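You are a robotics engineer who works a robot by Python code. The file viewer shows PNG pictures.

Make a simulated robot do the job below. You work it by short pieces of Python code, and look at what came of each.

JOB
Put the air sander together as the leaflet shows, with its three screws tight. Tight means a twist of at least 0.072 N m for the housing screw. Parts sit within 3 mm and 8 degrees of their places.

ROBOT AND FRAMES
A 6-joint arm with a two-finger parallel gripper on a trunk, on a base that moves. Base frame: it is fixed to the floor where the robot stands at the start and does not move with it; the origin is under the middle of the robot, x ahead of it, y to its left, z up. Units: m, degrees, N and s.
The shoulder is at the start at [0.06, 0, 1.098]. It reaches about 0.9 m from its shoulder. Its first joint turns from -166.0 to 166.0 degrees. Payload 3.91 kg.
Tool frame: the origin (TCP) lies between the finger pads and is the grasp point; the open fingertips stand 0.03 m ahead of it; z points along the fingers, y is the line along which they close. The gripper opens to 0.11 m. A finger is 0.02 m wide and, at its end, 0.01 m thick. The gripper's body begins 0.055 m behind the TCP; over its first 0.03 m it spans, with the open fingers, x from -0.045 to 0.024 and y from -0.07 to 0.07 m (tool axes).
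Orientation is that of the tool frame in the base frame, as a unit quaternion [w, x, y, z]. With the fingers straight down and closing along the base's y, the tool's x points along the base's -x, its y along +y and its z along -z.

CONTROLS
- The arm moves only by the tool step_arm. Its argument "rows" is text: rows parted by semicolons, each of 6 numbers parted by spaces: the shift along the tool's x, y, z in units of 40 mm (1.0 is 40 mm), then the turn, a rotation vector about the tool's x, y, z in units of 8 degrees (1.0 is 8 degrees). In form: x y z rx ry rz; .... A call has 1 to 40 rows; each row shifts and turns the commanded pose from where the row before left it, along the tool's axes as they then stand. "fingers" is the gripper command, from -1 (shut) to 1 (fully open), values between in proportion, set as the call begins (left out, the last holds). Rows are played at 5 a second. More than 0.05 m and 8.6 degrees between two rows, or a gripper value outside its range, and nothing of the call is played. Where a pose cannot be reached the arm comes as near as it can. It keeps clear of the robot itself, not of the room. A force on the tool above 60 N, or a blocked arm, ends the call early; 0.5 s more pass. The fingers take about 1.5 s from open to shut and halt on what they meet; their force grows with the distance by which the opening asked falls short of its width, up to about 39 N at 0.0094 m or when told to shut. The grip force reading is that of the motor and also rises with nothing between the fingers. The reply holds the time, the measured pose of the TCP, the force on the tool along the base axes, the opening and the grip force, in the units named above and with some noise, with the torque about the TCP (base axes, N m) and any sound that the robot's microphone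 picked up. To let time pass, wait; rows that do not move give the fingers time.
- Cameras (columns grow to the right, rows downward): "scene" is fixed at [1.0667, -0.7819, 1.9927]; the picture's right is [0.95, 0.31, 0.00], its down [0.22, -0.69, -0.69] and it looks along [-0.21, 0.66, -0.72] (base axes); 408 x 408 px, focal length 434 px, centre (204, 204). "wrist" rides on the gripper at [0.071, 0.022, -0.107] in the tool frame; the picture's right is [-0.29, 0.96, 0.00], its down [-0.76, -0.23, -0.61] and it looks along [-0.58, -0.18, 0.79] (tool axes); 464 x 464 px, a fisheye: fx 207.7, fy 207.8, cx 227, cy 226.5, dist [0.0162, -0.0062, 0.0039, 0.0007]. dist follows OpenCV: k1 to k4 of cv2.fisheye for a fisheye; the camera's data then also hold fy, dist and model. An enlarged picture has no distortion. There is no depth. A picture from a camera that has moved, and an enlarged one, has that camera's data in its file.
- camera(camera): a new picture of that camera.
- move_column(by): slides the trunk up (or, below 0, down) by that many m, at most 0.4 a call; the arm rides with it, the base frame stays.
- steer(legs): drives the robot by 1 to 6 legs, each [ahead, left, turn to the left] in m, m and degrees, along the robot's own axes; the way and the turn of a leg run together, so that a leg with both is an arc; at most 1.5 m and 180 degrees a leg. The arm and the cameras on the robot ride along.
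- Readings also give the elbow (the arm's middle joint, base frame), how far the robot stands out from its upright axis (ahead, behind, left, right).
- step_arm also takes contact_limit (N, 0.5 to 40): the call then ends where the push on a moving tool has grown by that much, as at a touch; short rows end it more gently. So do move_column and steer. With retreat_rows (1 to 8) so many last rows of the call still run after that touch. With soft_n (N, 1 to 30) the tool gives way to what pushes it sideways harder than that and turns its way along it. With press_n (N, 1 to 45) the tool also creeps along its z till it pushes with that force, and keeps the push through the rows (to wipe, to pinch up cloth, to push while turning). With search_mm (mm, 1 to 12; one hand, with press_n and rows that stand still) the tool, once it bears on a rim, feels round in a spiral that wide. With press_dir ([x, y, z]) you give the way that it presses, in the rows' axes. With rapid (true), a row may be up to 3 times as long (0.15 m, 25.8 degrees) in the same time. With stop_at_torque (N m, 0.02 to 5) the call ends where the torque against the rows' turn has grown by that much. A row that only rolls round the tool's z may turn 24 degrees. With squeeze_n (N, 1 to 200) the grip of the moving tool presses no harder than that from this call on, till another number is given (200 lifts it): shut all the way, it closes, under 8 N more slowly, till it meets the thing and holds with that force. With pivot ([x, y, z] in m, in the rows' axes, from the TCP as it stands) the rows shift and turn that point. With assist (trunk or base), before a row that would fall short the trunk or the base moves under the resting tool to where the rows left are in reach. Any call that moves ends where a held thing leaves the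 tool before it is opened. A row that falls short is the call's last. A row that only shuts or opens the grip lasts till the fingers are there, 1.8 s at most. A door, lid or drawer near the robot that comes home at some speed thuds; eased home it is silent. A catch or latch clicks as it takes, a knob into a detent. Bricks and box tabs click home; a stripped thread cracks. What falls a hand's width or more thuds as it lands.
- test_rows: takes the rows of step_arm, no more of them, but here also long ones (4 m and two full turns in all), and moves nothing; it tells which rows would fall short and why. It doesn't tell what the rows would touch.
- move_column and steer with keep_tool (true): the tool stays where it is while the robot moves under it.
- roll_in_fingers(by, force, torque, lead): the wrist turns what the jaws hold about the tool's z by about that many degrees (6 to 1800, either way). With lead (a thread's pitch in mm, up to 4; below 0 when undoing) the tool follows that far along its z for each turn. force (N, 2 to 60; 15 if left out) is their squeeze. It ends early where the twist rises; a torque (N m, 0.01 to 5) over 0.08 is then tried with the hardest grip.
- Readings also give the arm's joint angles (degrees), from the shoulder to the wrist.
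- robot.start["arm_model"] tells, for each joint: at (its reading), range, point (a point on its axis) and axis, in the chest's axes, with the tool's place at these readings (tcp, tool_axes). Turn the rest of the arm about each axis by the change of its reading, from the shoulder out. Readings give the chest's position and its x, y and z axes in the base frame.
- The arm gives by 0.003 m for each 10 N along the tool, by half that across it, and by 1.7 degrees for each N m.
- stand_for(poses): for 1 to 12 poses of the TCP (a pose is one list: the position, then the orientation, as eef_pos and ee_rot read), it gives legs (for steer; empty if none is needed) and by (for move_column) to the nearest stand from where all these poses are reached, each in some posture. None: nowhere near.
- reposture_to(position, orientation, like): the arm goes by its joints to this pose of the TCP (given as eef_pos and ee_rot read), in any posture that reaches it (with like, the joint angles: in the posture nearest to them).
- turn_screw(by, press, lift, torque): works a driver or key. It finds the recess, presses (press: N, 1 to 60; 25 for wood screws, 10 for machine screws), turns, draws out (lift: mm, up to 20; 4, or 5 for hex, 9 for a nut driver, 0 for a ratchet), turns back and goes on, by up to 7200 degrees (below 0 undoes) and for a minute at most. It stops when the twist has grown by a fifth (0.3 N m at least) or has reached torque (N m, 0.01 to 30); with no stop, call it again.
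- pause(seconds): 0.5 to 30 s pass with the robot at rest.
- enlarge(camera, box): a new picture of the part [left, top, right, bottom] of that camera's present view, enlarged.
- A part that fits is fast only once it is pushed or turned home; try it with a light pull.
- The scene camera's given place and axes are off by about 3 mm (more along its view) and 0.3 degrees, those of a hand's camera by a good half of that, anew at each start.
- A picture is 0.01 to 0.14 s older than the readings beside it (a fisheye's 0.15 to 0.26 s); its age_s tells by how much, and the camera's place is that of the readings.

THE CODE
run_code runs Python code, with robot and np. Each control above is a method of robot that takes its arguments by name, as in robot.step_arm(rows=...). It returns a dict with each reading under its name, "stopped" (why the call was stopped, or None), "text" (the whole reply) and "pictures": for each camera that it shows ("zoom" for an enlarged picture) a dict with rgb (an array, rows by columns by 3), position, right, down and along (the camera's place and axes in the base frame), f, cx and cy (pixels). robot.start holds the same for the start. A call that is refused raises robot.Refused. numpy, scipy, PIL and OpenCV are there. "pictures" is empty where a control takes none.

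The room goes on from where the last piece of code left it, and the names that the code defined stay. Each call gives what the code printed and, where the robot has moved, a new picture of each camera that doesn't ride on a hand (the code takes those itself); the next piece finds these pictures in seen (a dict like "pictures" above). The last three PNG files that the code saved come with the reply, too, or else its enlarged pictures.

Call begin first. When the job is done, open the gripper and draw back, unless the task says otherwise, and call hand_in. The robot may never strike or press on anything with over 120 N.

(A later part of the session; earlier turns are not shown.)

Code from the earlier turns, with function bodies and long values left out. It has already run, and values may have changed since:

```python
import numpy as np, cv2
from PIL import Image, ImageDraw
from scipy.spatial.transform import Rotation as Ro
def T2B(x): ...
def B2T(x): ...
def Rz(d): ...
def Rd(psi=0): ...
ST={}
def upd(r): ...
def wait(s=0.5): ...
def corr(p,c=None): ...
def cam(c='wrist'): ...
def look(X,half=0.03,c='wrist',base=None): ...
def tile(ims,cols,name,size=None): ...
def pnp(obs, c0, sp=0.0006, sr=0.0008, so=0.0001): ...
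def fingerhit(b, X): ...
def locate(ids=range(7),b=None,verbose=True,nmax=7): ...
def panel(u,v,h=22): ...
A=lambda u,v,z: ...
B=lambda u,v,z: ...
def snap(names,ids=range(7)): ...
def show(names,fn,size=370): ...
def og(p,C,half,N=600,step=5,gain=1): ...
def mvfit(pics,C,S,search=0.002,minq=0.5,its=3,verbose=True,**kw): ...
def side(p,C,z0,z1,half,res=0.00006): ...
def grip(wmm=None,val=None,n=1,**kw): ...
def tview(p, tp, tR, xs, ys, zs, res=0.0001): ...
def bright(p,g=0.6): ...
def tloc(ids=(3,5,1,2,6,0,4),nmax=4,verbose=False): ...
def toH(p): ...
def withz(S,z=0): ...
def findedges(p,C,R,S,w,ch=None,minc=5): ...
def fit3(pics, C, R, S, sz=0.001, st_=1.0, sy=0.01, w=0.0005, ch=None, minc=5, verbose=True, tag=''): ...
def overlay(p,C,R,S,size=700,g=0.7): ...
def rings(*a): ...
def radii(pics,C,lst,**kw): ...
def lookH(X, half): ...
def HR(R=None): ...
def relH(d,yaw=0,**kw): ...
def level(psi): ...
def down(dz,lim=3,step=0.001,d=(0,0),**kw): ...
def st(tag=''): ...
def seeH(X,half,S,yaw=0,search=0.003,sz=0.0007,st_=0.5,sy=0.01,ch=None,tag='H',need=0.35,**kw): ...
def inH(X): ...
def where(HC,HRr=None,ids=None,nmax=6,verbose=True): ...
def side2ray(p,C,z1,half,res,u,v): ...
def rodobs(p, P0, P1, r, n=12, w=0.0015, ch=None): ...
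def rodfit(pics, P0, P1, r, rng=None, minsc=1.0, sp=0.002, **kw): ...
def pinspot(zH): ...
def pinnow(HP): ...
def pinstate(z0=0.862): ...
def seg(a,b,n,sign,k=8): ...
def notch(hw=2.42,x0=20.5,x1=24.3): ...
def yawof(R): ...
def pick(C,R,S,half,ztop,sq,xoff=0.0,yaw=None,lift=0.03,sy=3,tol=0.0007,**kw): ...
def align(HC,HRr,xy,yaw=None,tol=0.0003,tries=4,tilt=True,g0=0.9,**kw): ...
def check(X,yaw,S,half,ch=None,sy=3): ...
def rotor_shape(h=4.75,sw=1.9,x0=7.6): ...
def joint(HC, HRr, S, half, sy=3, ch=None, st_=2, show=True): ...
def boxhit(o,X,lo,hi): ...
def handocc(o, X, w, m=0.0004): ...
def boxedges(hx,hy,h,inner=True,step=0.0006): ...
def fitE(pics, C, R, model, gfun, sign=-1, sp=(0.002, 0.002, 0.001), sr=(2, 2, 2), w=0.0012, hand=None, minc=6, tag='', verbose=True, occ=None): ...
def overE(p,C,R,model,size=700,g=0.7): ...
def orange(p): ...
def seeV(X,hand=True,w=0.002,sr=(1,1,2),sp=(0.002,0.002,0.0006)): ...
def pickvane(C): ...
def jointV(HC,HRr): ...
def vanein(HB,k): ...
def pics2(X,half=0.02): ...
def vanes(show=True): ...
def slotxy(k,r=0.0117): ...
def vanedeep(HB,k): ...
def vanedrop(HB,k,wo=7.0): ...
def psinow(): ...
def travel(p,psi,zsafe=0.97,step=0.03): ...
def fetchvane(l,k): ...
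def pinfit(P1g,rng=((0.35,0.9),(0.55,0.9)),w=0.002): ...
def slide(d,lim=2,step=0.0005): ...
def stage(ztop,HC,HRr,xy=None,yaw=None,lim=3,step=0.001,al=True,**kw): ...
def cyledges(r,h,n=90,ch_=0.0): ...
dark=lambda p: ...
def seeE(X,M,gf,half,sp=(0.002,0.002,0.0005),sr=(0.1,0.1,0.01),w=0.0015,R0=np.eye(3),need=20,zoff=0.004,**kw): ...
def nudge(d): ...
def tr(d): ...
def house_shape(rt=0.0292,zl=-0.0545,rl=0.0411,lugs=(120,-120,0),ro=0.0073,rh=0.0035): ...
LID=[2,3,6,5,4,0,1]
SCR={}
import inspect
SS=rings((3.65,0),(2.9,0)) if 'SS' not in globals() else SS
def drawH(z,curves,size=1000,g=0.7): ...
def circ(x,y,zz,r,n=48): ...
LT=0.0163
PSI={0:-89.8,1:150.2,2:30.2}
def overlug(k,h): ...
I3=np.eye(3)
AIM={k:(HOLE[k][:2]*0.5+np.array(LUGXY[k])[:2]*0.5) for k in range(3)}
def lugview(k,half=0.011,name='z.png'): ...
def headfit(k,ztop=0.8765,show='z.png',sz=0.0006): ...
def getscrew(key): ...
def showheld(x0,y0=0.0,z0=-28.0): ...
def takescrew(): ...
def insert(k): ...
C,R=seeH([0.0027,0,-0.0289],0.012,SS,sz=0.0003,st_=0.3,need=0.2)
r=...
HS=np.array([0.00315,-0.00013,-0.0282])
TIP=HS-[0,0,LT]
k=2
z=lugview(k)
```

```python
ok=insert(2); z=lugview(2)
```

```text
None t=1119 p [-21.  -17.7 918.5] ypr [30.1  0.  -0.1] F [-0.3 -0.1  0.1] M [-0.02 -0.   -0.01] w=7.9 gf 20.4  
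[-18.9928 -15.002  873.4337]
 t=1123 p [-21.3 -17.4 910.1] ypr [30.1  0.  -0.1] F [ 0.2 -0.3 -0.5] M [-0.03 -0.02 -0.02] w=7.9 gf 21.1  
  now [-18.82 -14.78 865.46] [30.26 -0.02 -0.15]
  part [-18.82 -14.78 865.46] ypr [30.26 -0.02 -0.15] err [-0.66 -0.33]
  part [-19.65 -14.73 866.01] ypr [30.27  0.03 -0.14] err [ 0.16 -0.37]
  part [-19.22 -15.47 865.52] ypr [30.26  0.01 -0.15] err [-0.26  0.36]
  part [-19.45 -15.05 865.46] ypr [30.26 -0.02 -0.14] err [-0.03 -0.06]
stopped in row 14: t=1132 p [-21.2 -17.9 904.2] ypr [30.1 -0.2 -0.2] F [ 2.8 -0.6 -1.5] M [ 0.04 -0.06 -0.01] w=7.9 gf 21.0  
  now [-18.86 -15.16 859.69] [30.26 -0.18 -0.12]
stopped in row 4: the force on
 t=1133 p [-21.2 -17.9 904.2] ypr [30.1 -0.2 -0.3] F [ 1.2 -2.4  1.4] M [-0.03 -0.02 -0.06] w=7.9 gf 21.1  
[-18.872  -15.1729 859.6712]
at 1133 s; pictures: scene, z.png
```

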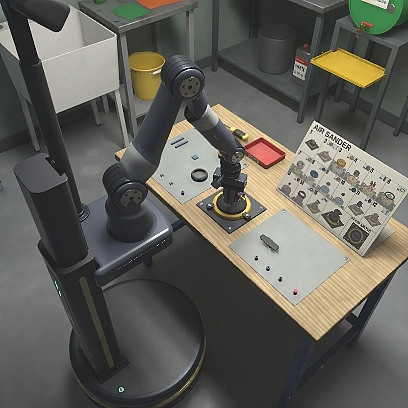

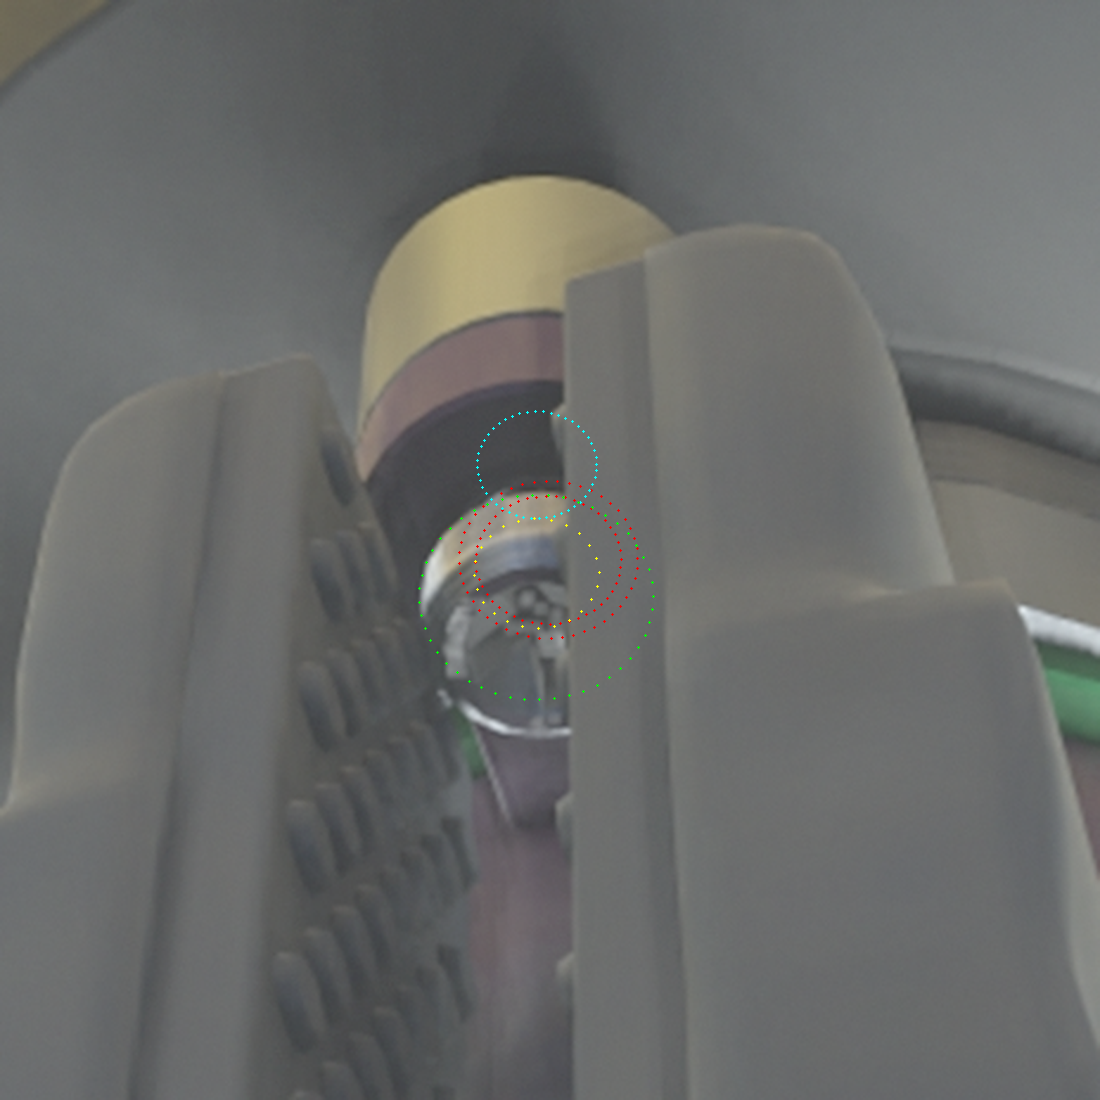

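```python
grip(15); wait(1.2); st()
r=down(-0.02,lim=4,step=0.002); wait(); st(str(r['stopped'])[:20])
tloc(LID,6,True)
C,z=headfit(2,show='h.png')
travel([0.20,0.33,1.02],20,zsafe=1.0); grip(60); wait(1); st()
w=cam('wrist'); Image.fromarray(w['rgb']).resize((928,928),Image.LANCZOS).save('w.png')
s=look(np.array([0.337,0.356,0.812]),0.17,'scene'); Image.fromarray(s['rgb']).resize((928,928),Image.LANCZOS).save('s.png')
```

```text
t=1135 p [-22.5 -17.5 904.8] ypr [30.3 -0.4  0. ] F [-0.1 -0.1  0.3] M [-0.01  0.    0.01] w=15.1 gf 0.1  
None t=1138 p [-22.6 -17.2 924.7] ypr [30.3 -0.4  0. ] F [-0.1 -0.4  0. ] M [-0.01  0.    0.03] w=15.1 gf 0.1  
locate [2, 3, 6, 5, 1] res mrad [0.06 0.13 0.01 0.07 0.07] tcp [-22.07 -16.55 924.47] ypr [30.24 -0.39  0.15]
head2 C [-19.11 -15.04 875.93] yaw,pitch,roll [-0.    0.35  0.23] sd [0.21 0.05 0.41 0.61 0.52 0.01] inl 138/144 bias -0.00
 t=1146 p [ 198.6  329.  1021.1] ypr [19.9 -0.3 -0.2] F [-0.1 -0.2  0.1] M [-0.01  0.01 -0.03] w=59.5 gf 0.1
at 1146 s; pictures: scene, h.png, w.png, s.png
```

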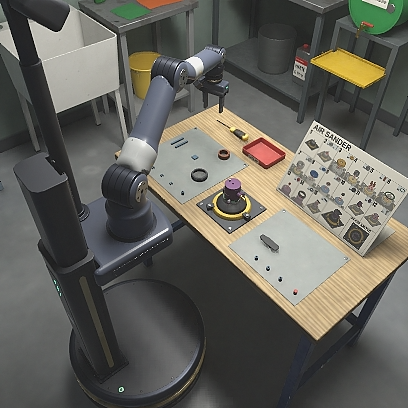

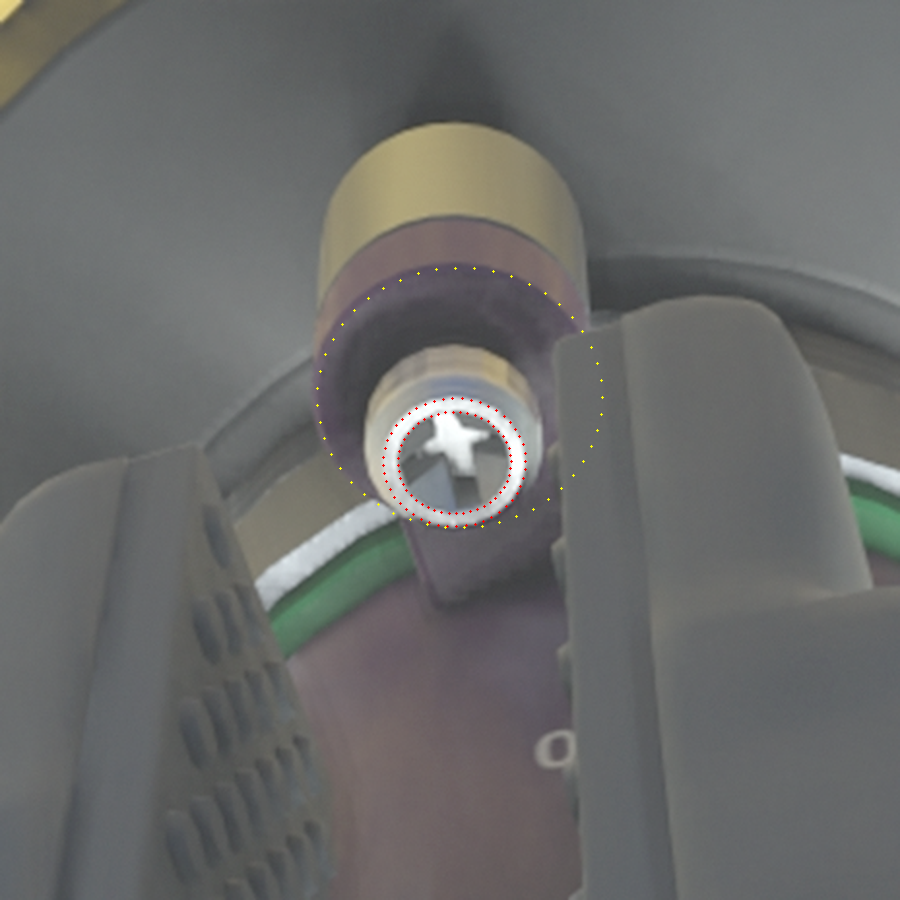

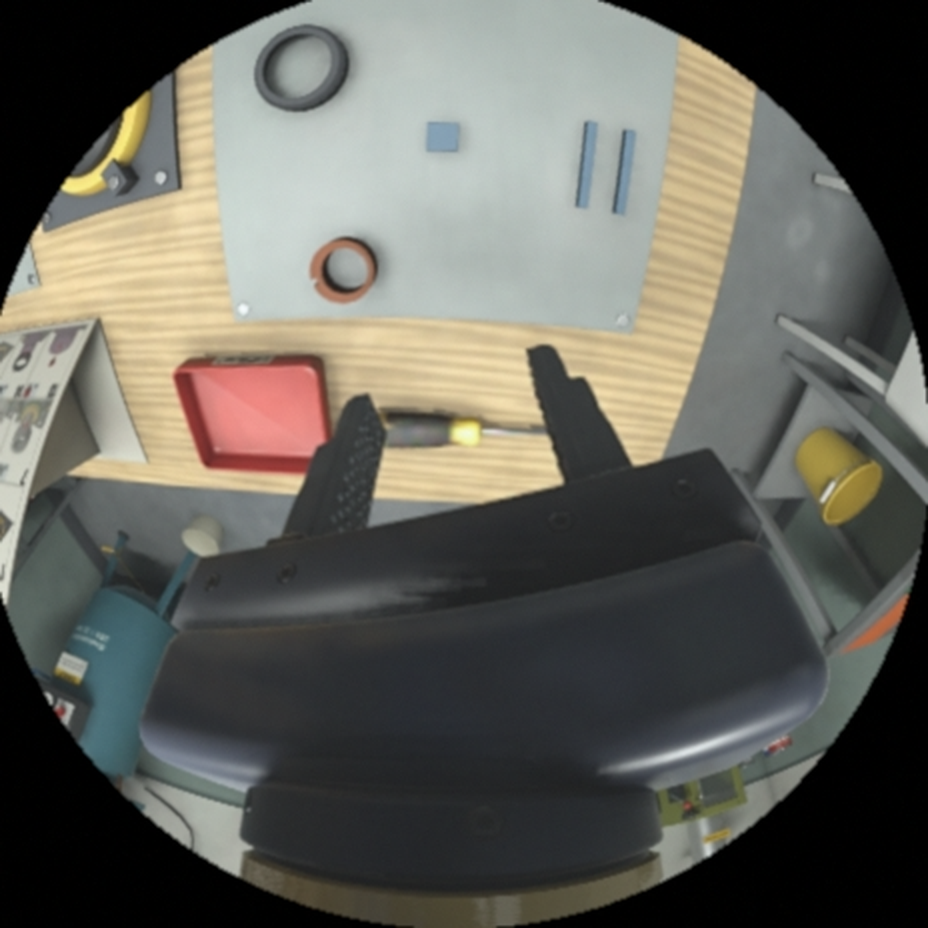

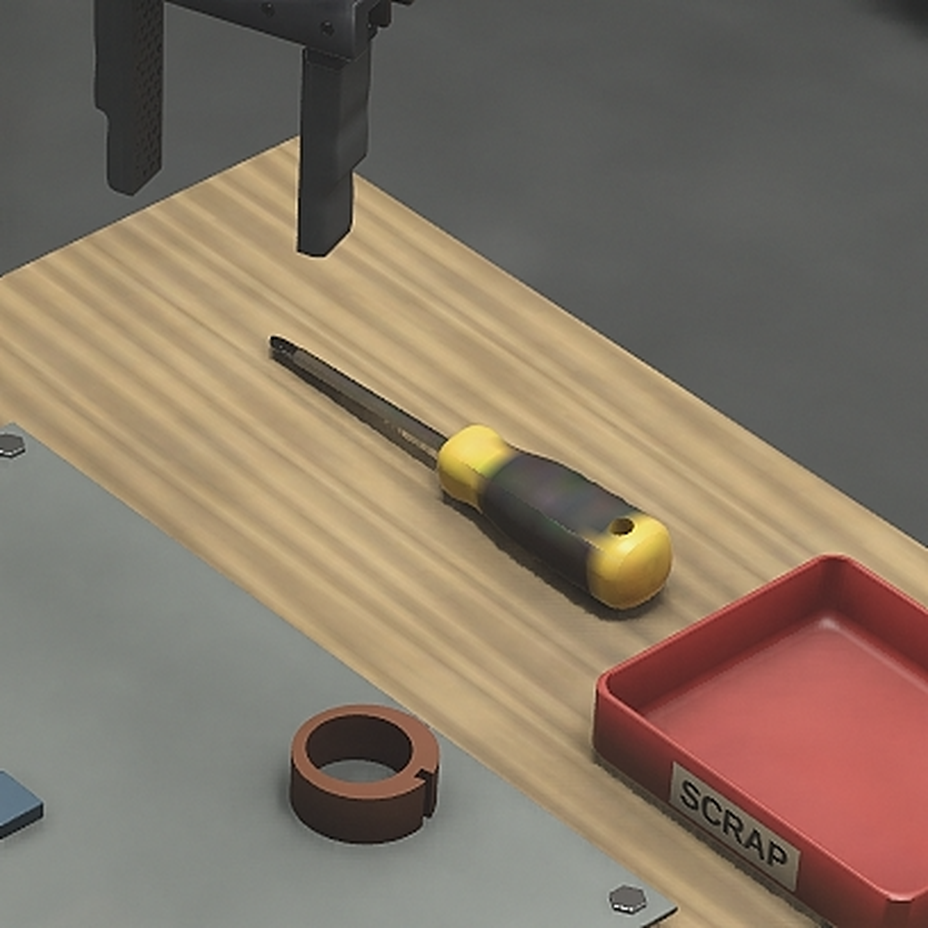

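```python
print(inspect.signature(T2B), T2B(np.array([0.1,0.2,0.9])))
RT=Rz(57.8)
def quatB(R):
    q=Ro.from_matrix(RT@R).as_quat(); return [q[3],q[0],q[1],q[2]]
def poseB(p,R): return [float(x) for x in list(T2B(np.array(p,float)))+quatB(R)]
print(np.round(poseB(ST['p'],ST['R']),4), ST['r']['eef_pos'], ST['r']['ee_rot'])
RH=np.array([[0,0,1],[0,-1,0],[1,0,0]],float)  # columns: tool x up, tool y -l, tool z +a
print(np.linalg.det(RH))
for nm,ps in [('pick',[poseB([0.34,0.295,0.835],Rd(90)),poseB([0.34,0.295,0.97],Rd(90))]),
              ('regrasp',[poseB([-0.12,0.38,0.818],RH),poseB([-0.21,0.38,0.818],RH),poseB([-0.12,0.38,0.835],Rd(0))]),
              ('regrasp2',[poseB([-0.12,0.42,0.818],RH),poseB([-0.21,0.42,0.818],RH)]),
              ('drive',[poseB([-0.02,-0.015,1.05],Rd(0)),poseB([-0.02,-0.015,1.12],Rd(0)),poseB([0.016,0.047,1.05],Rd(0))])]:
    r=robot.stand_for(poses=ps); print(nm,r['text'])
print(robot.start['arm_model'])
```

```text
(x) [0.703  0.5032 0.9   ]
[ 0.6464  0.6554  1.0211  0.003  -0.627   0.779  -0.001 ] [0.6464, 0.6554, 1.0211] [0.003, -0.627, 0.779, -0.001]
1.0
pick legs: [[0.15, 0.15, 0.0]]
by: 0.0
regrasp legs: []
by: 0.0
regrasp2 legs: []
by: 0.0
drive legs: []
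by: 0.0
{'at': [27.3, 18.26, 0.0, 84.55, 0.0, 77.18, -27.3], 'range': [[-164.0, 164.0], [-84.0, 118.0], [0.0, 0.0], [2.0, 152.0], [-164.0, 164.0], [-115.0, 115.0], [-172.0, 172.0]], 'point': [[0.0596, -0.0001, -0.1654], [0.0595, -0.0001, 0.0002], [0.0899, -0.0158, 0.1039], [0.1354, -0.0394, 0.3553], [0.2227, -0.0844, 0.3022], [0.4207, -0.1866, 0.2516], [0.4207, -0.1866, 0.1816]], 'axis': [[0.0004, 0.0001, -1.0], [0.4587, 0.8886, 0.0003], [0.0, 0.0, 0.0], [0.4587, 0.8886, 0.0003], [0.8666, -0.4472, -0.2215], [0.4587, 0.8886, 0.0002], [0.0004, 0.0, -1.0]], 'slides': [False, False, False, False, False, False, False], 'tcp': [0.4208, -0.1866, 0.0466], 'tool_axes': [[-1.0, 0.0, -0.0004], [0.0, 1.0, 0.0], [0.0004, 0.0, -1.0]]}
at 1146 s; pictures: scene
```

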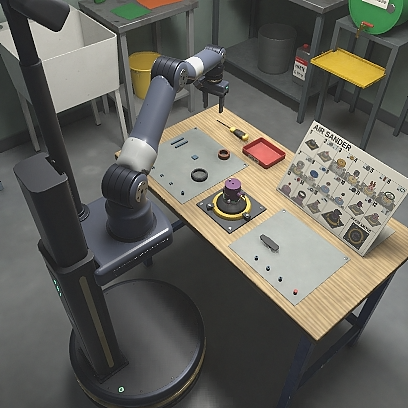

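```python
from scipy.optimize import least_squares
AM=robot.start['arm_model']; AT=np.array(AM['at']); AX=np.array(AM['axis']); PT=np.array(AM['point']); RG=np.array(AM['range'])
def fk(q,pts=False):
    R=np.eye(3); t=np.zeros(3); out=[]
    for i in range(7):
        out.append(R@PT[i]+t)
        if np.linalg.norm(AX[i])<0.5: continue
        Ri=Ro.from_rotvec(AX[i]/np.linalg.norm(AX[i])*np.radians(q[i]-AT[i])).as_matrix()
        t=t+R@(PT[i]-Ri@PT[i]); R=R@Ri
    p=R@np.array(AM['tcp'])+t; Rt=R@np.array(AM['tool_axes']).T
    return (p,Rt,np.array(out)) if pts else (p,Rt)
print(ST['r'].keys())
def chestT():
    r=ST['r']; c=B2T(np.array(r['chest position'])); A=RT.T@np.array(r['chest axes']).T; return c,A
c,A=chestT(); q=np.array(ST['r']['joint angles']); p,R=fk(q); print(c,(c+A@p)*1000,ST['p']*1000,np.round(A@R-ST['R'],3))
def ik(p,R,q0,c=None,A=np.eye(3)):
    idx=[0,1,3,4,5,6]
    def f(x):
        q=np.zeros(7); q[idx]=x; pp,RR=fk(q)
        return np.r_[c+A@pp-p,0.2*Ro.from_matrix((A@RR)@R.T).as_rotvec()]
    x0=np.clip(np.array(q0,float)[idx],RG[idx,0]+0.01,RG[idx,1]-0.01)
    s=least_squares(f,x0,bounds=(RG[idx,0],RG[idx,1]),x_scale=50); q=np.zeros(7); q[idx]=s.x
    return q,np.linalg.norm(s.fun)
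for sh in [(0,0),(0.08,0),(0.1,0),(0.08,0.05)]:
    cc=c+np.r_[sh,0]; print('shift',sh,np.round(cc,3))
    for nm,p,R in [('pick',[0.34,0.295,0.835],Rd(90)),('pickhi',[0.34,0.295,0.97],Rd(90)),('lay',[-0.10,0.40,0.835],Rd(0)),('regr',[-0.12,0.40,0.818],RH),('regr back',[-0.21,0.40,0.818],RH),('regr hi',[-0.21,0.40,1.0],RH),('drive2',[-0.02,-0.015,1.05],Rd(0)),('drive2hi',[-0.02,-0.015,1.13],Rd(0)),('drive0',[0.016,0.047,1.05],Rd(0))]:
        best=None
        for q0 in ([-40,40,0,100,0,40,0],[-90,40,0,100,80,80,0],[-90,40,0,100,-80,80,0]):
            qq,e=ik(np.array(p),R,q0,cc)
            if best is None or e<best[1]-1e-4: best=(qq,e)
        print('  ',nm,np.round(best[0],0),round(best[1]*1000,1))
```

```text
dict_keys(['stopped', 'text', 'clock', 'eef_pos', 'ee_rot', 'wrist_force', 'mean force', 'moment', 'grip_width', 'gripper_force', 'joint angles', 'elbow', 'trunk travel left (down, up)', 'robot x, y, heading', 'stands out', 'chest position', 'chest axes', 'pictures'])
[-0.4282  0.0763  1.0981] [ 198.1641  329.0426 1021.4914] [ 198.6083  329.0427 1021.1   ] [[-0.     0.001 -0.001]
 [ 0.001  0.    -0.001]
 [ 0.001 -0.    -0.   ]]
shift (0, 0) [-0.428  0.076  1.098]
   pick [-17.  94.   0.   2.   0.  78. -73.] 31.7
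   pickhi [-17.  83.   0.   2.   0.  88. -73.] 32.7
   lay [-50.  53.   0.  96.   0.  31.  50.] 0.0
   regr [-82.  86.   0.  95. -98.  90.   1.] 0.0
   regr back [-98.  86.   0.  95. -82.  90.   1.] 0.0
   regr hi [-98.  55.   0. 112. -82.  92. -13.] 0.0
   drive2 [ 15.  19.   0. 102.  -0.  59. -15.] 0.0
   drive2hi [ 15.  12.   0.  95.  -0.  73. -15.] 0.0
   drive0 [ 4. 22.  0. 98. -0. 60. -4.] 0.0
shift (0.08, 0) [-0.348  0.076  1.098]
   pick [-19.  82.   0.  26.   0.  71. -71.] 0.0
   pickhi [-19.  71.   0.  25.   0.  83. -71.] 0.0
   lay [-60.  50.   0. 105.   0.  25.  60.] 0.0
   regr [-96.  86.   0.  95. -84.  90.   1.] 0.0
   regr back [-111.   86.    0.   91.  -69.   91.   -3.] 0.0
   regr hi [-111.   55.    0.  108.  -69.   96.  -15.] 0.0
   drive2 [ 19.   8.   0. 115.  -0.  57. -19.] 0.0
   drive2hi [ 19.   0.   0. 107.  -0.  73. -19.] 0.0
   drive0 [  5.  11.   0. 112.  -0.  57.  -5.] 0.0
shift (0.1, 0) [-0.328  0.076  1.098]
   pick [-20.  78.   0.  35.   0.  67. -70.] 0.0
   pickhi [-20.  67.   0.  34.   0.  79. -70.] 0.0
   lay [-62.  49.   0. 107.   0.  24.  62.] 0.0
   regr [-100.   86.    0.   94.  -80.   90.    0.] 0.0
   regr back [-114.   86.    0.   90.  -66.   92.   -4.] 0.0
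   regr hi [-114.   55.    0.  107.  -67.   97.  -16.] 0.0
   drive2 [ 20.   5.   0. 118.  -0.  57. -20.] 0.0
   drive2hi [ 20.  -3.   0. 110.  -0.  73. -20.] 0.0
   drive0 [  6.   8.   0. 115.  -0.  57.  -6.] 0.0
shift (0.08, 0.05) [-0.348  0.126  1.098]
   pick [-15.  79.   0.  33.   0.  68. -75.] 0.0
   pickhi [-15.  68.   0.  32.   0.  80. -75.] 0.0
   lay [-55.  47.   0. 113.   0.  20.  55.] 0.0
   regr [-98.  87.   0. 102. -83.  89.  10.] 0.0
   regr back [-115.   87.    0.   99.  -65.   88.    5.] 0.0
   regr hi [-115.   54.    0.  117.  -66.   94.   -8.] 0.0
   drive2 [ 28.  11.   0. 112.  -0.  57. -28.] 0.0
   drive2hi [ 28.   3.   0. 104.  -0.  73. -28.] 0.0
   drive0 [ 15.  12.   0. 110.  -0.  58. -15.] 0.0
at 1146 s; pictures: none, as the robot has not moved
```

```python
r=robot.steer(legs=[[0.085,0,0]]); print(r['text']); upd(r); wait(); st()
c,A=chestT(); print(c)
travel([0.335,0.345,0.93],60,zsafe=1.0); wait(1); st(); print(ST['r']['joint angles'])
w=cam('wrist'); Image.fromarray(w['rgb']).resize((928,928),Image.LANCZOS).save('w.png')
```

```text
clock: 1147.8
eef_pos: [0.6921, 0.7272, 1.0214]
ee_rot: [0.003, -0.627, 0.779, -0.001]
wrist_force: [0.2, -0.4, -0.2]
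moment: [0.0, -0.02, 0.01]
grip_width: 0.0595
gripper_force: 0.0
joint angles: [-24.4, 58.3, 0.0, 41.5, -0.3, 79.8, 4.5]
elbow: [0.6477, 0.4016, 1.316]
trunk travel left (down, up): [-0.538, 0.052]
robot x, y, heading: [0.5741, 0.0589, 57.5]
stands out: [0.678, 0.296, 0.318, 0.296]
chest position: [0.573, 0.0622, 1.0975]
chest axes: [[0.5365, 0.8439, -0.0013], [-0.8439, 0.5365, -0.0011], [-0.0002, 0.0017, 1.0]]
 t=1148 p [ 283.7  328.8 1021.3] ypr [19.9 -0.3 -0.2] F [ 0.  -0.3 -0.2] M [-0.01  0.    0.01] w=59.5 gf 0.1  
[-0.3425  0.0751  1.0975]
 t=1153 p [334.  344.  928.7] ypr [60.2  0.2 -0.2] F [-0.  -0.   0.3] M [-0.    0.02  0.02] w=59.5 gf 0.1  
[-23.9, 76.0, 0.0, 22.5, 0.0, 81.7, -36.5]
at 1153 s; pictures: scene, w.png
```

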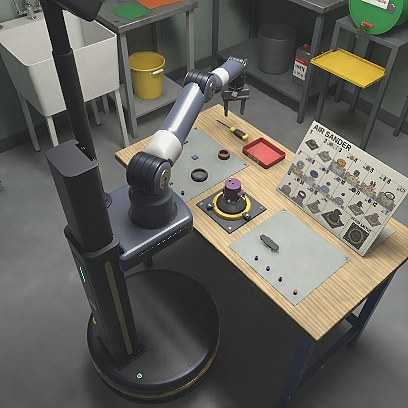

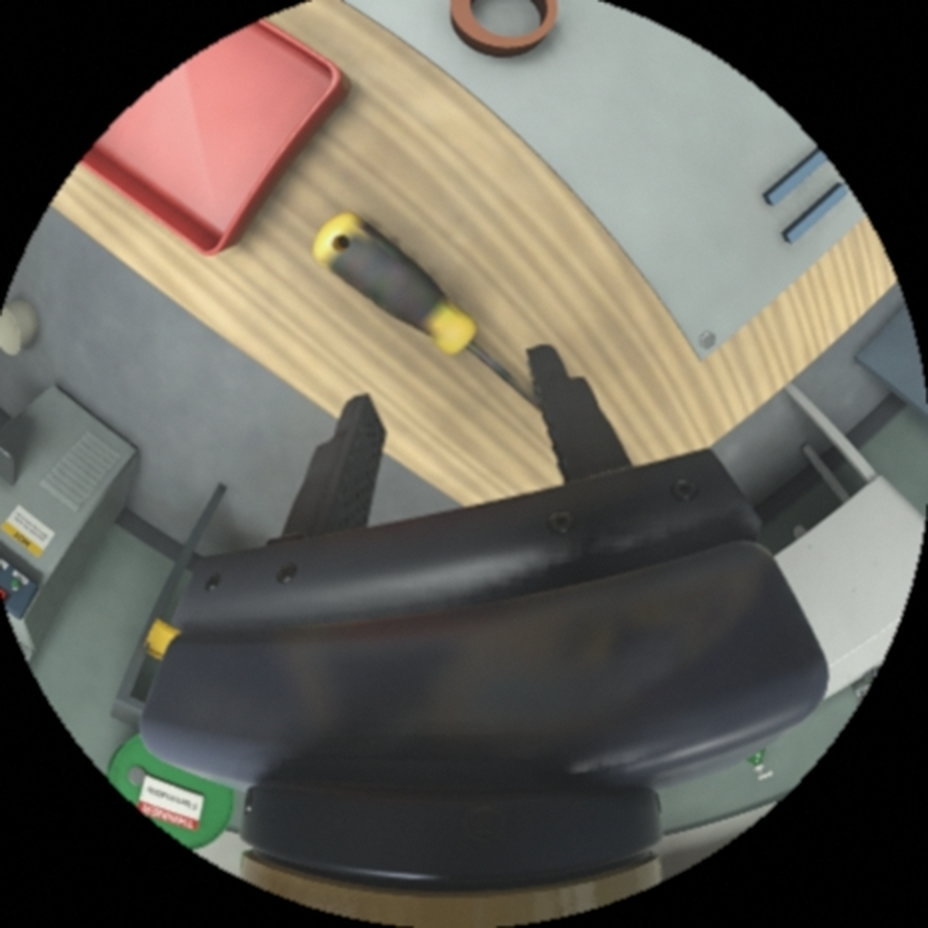

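```python
DV=[]
grip(100); wait(1)
for p,psi in [([0.335,0.335,0.90],0),([0.325,0.335,0.90],150),([0.338,0.40,0.90],90)]:
    travel(p,psi,zsafe=0.90); wait(1); st()
    z=corr(look(np.array([0.337,0.355,0.815]),0.11)); z2=corr(look(np.array([0.339,0.305,0.815]),0.058)); DV.append((z,z2))
ims=[og(v[0],np.array([0.337,0.355,0.815]),0.11,660,20) for v in DV]
tile(ims,3,'a.png',660)
```

```text
t=1160 p [333.3 334.9 899.1] ypr [ 0.1 -0.1 -0.3] F [-0.1 -0.   0. ] M [ 0.04 -0.02 -0.01] w=99.4 gf 0.1  
 t=1166 p [323.8 335.7 899.3] ypr [149.9   0.2   0.1] F [-0.1  0.   0.1] M [ 0.03 -0.01  0.02] w=99.4 gf 0.0  
 t=1170 p [336.7 398.9 899.8] ypr [89.6 -0.3  0.1] F [-0.2  0.1 -0. ] M [-0.01  0.03  0.  ] w=99.4 gf 0.0
at 1171 s; pictures: scene, a.png
```

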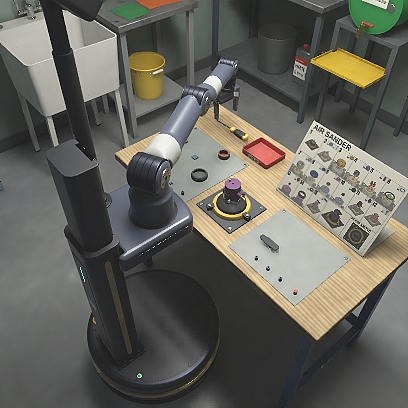

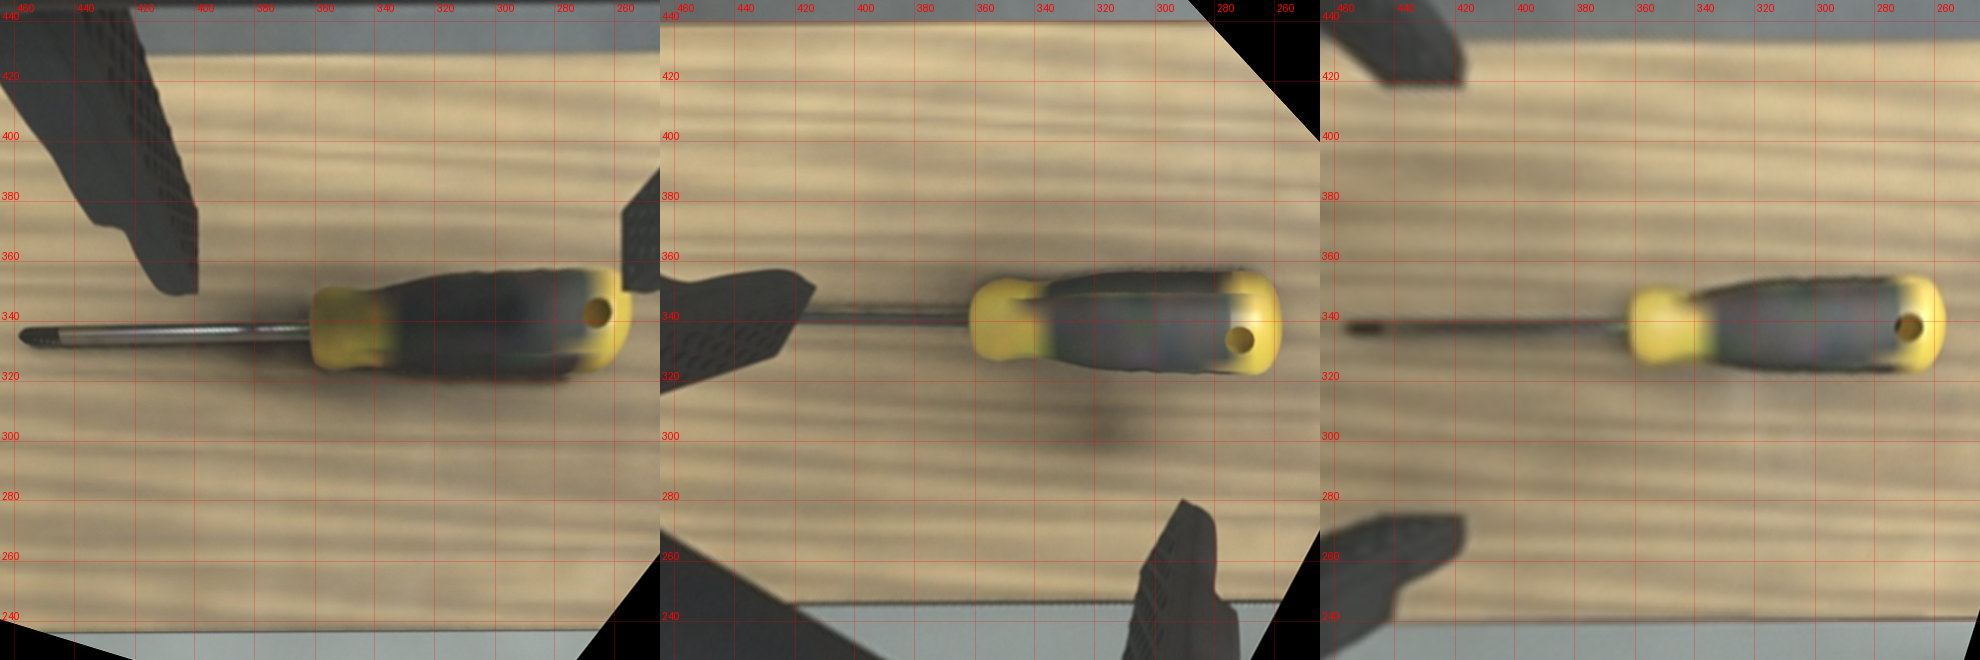

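```python
DRV0=dict(grip=np.array([0.3385,0.305,0.8365]),psi=90.3)
grip(56); wait(1)
travel([0.3385,0.305,0.875],90.3,zsafe=0.90); wait(); st()
r=down(ST['p'][2]-0.8365,lim=5,step=0.004); wait(); st(str(r['stopped'])[:30])
z=toH(lookH(np.array([0.01,0,-0.02]),0.06)); 
og(z,np.array([0.0,0,-0.021]),0.06,900,10).save('z.png')
```

```text
t=1178 p [339.5 306.3 874.7] ypr [90.2 -0.1  0. ] F [ 0.  -0.2 -0.4] M [0.02 0.   0.02] w=55.7 gf 0.0  
None t=1181 p [338.8 305.3 837.2] ypr [90.2 -0.1  0. ] F [-0.2  0.  -0. ] M [ 0.03 -0.01 -0.02] w=55.7 gf 0.1
at 1181 s; pictures: scene, z.png
```

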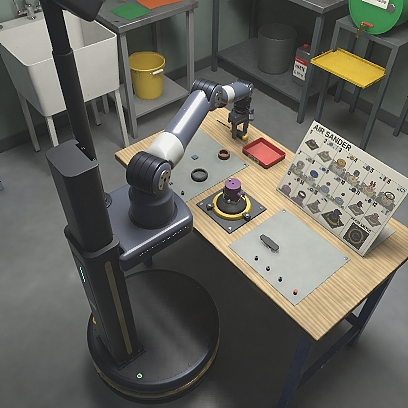

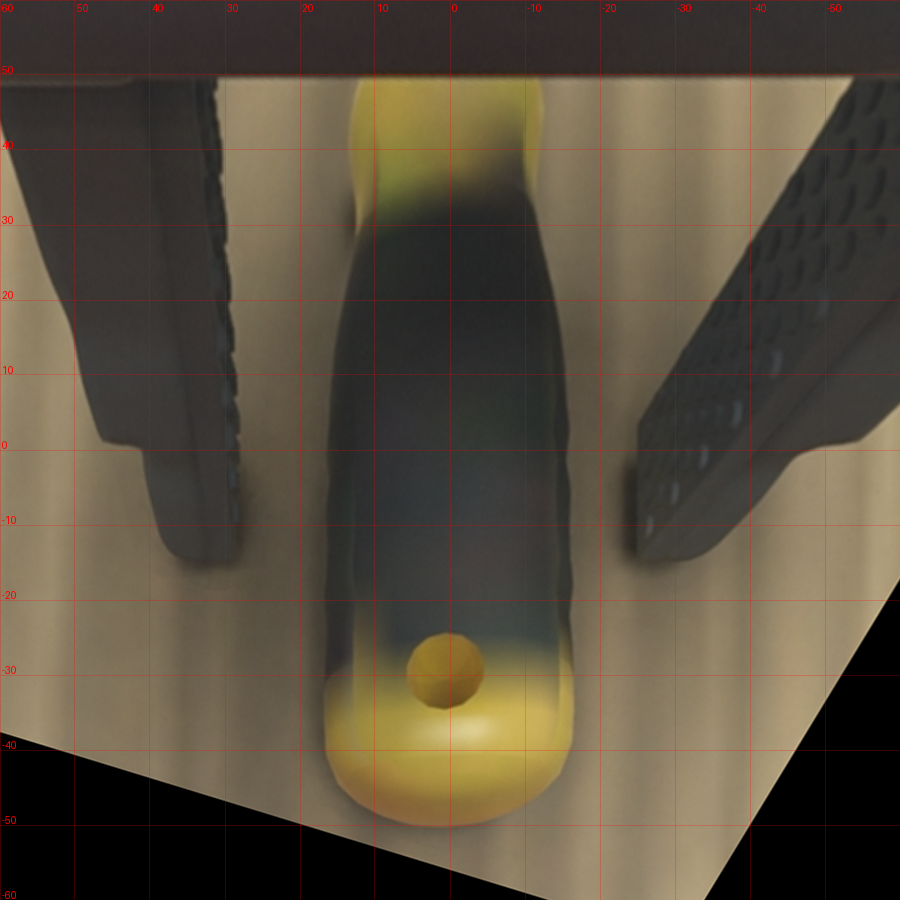

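```python
DRV0['p']=ST['p'].copy(); DRV0['R']=ST['R'].copy()
grip(val=-1,squeeze_n=38); wait(1.2); st()
r=down(-0.04,lim=10,step=0.004); wait(1); st(str(r['stopped'])[:30])
s=look(ST['p']+[0,0.04,-0.02],0.11,'scene'); z=toH(lookH(np.array([0.01,0,-0.02]),0.06))
tile([s['rgb'],og(z,np.array([0.0,0,-0.021]),0.06,900,10)],2,'a.png',800)
```

```text
t=1183 p [339.9 306.  836.4] ypr [90.3 -0.  -0.1] F [-0.1  0.   0.3] M [-0.01  0.01  0.  ] w=32.5 gf 38.5  
None t=1186 p [339.8 305.4 876.4] ypr [90.3 -0.1 -0.2] F [ 0.2 -0.1 -0.8] M [-0.03 -0.01  0.03] w=32.5 gf 39.3
at 1187 s; pictures: scene, a.png
```

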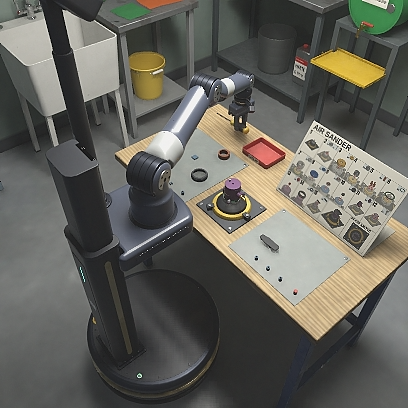

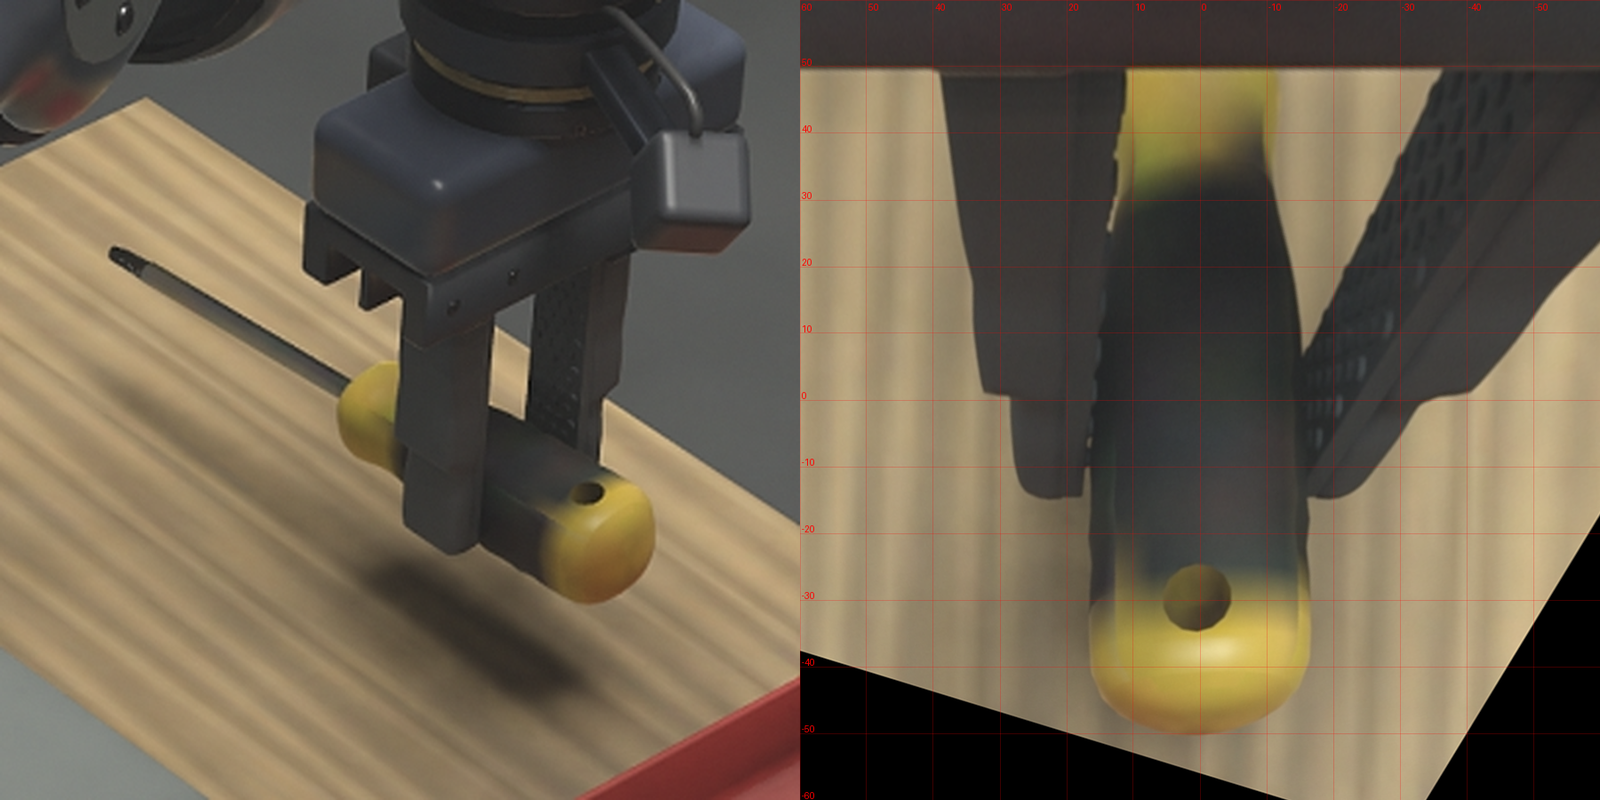

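```python
travel([-0.10,0.385,0.92],0,zsafe=0.93); wait(1); st(); print(ST['r']['joint angles'])
w=corr(cam('wrist')); Image.fromarray(w['rgb']).resize((928,928),Image.LANCZOS).save('w.png')
s=look(np.array([-0.03,0.385,0.80]),0.2,'scene')
tile([og(w,np.array([-0.08,0.385,0.8007]),0.18,900,20),og(s,np.array([-0.03,0.385,0.8007]),0.18,900,20)],2,'a.png',900)
```

```text
t=1194 p [-98.9 386.2 919.6] ypr [-0.1  0.1 -0.1] F [ 0.1  0.  -0.6] M [-0.02 -0.   -0.01] w=32.5 gf 39.2  
[-59.4, 35.2, 0.0, 108.1, 0.1, 36.9, 59.1]
at 1194 s; pictures: scene, w.png, a.png
```

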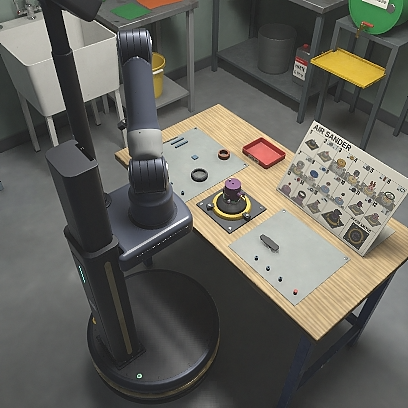

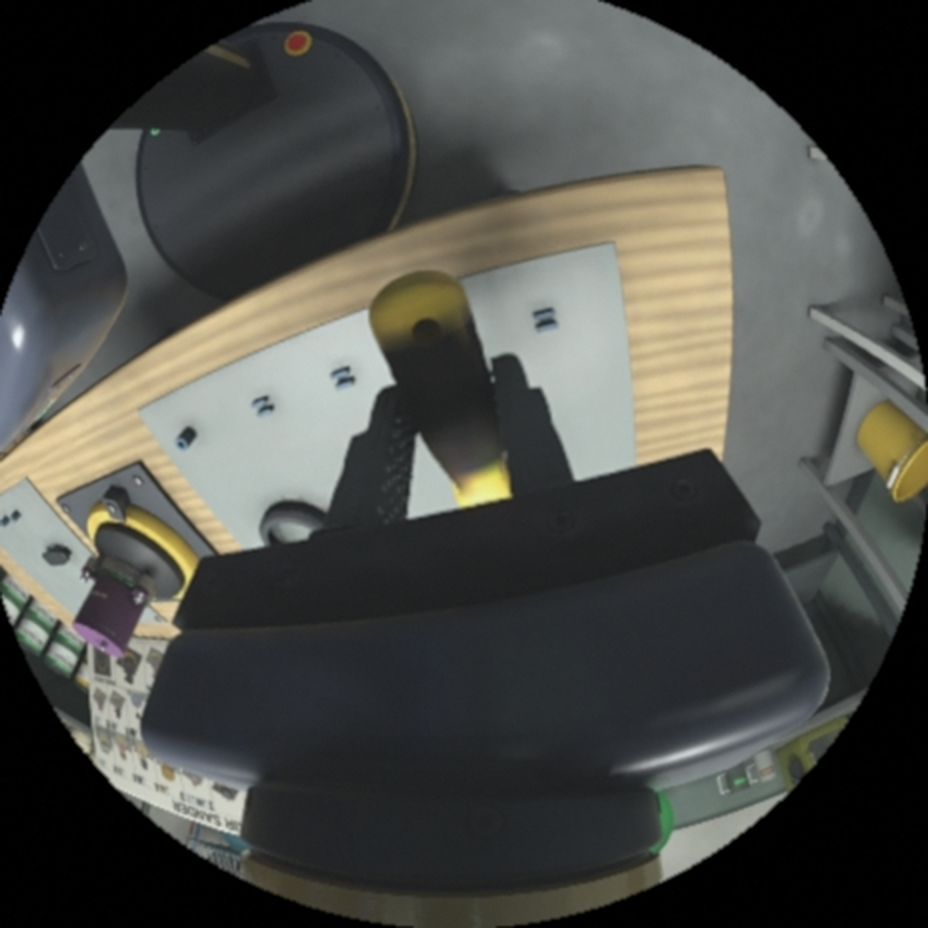

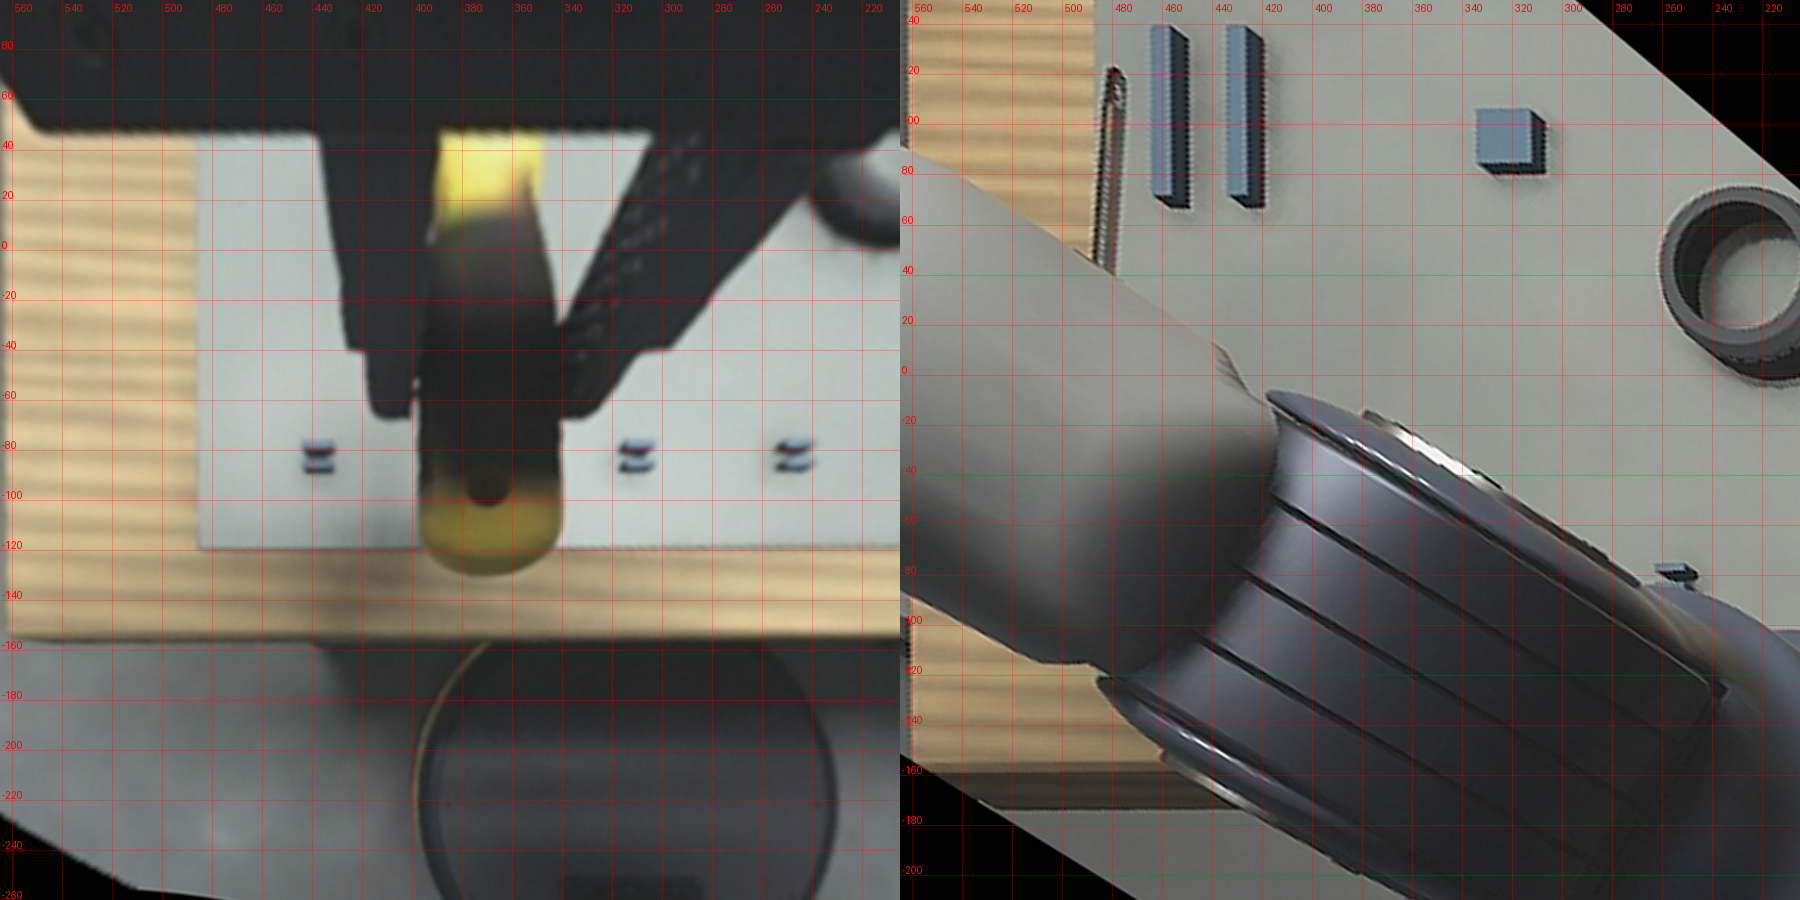

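```python
travel([-0.118,0.522,0.87],0,zsafe=0.90); wait(1); st()
w=corr(cam('wrist')); Image.fromarray(w['rgb']).resize((928,928),Image.LANCZOS).save('w.png')
r=down(ST['p'][2]-0.841,lim=3,step=0.003); wait(); st(str(r['stopped'])[:30])
r=down(ST['p'][2]-0.834,lim=2.5,step=0.0005); wait(); st(str(r['stopped'])[:30])
w=corr(cam('wrist')); og(w,np.array([-0.10,0.522,0.800]),0.10,800,20).save('a.png')
```

```text
t=1198 p [-118.6  520.9  871.2] ypr [ 0.1 -0.2  0. ] F [-0.2  0.  -0.7] M [0.02 0.02 0.02] w=32.5 gf 39.1  
None t=1201 p [-117.2  521.3  841.8] ypr [ 0.1 -0.2  0. ] F [ 0.1  0.4 -1.1] M [ 0.    0.04 -0.01] w=32.5 gf 39.1  
stopped in row 9: the force on t=1204 p [-117.5  520.8  837.3] ypr [ 0.1 -0.2  0. ] F [ 0.   0.  -0.8] M [ 0.04 -0.01  0.03] w=32.5 gf 38.8
at 1204 s; pictures: scene, w.png, a.png
```

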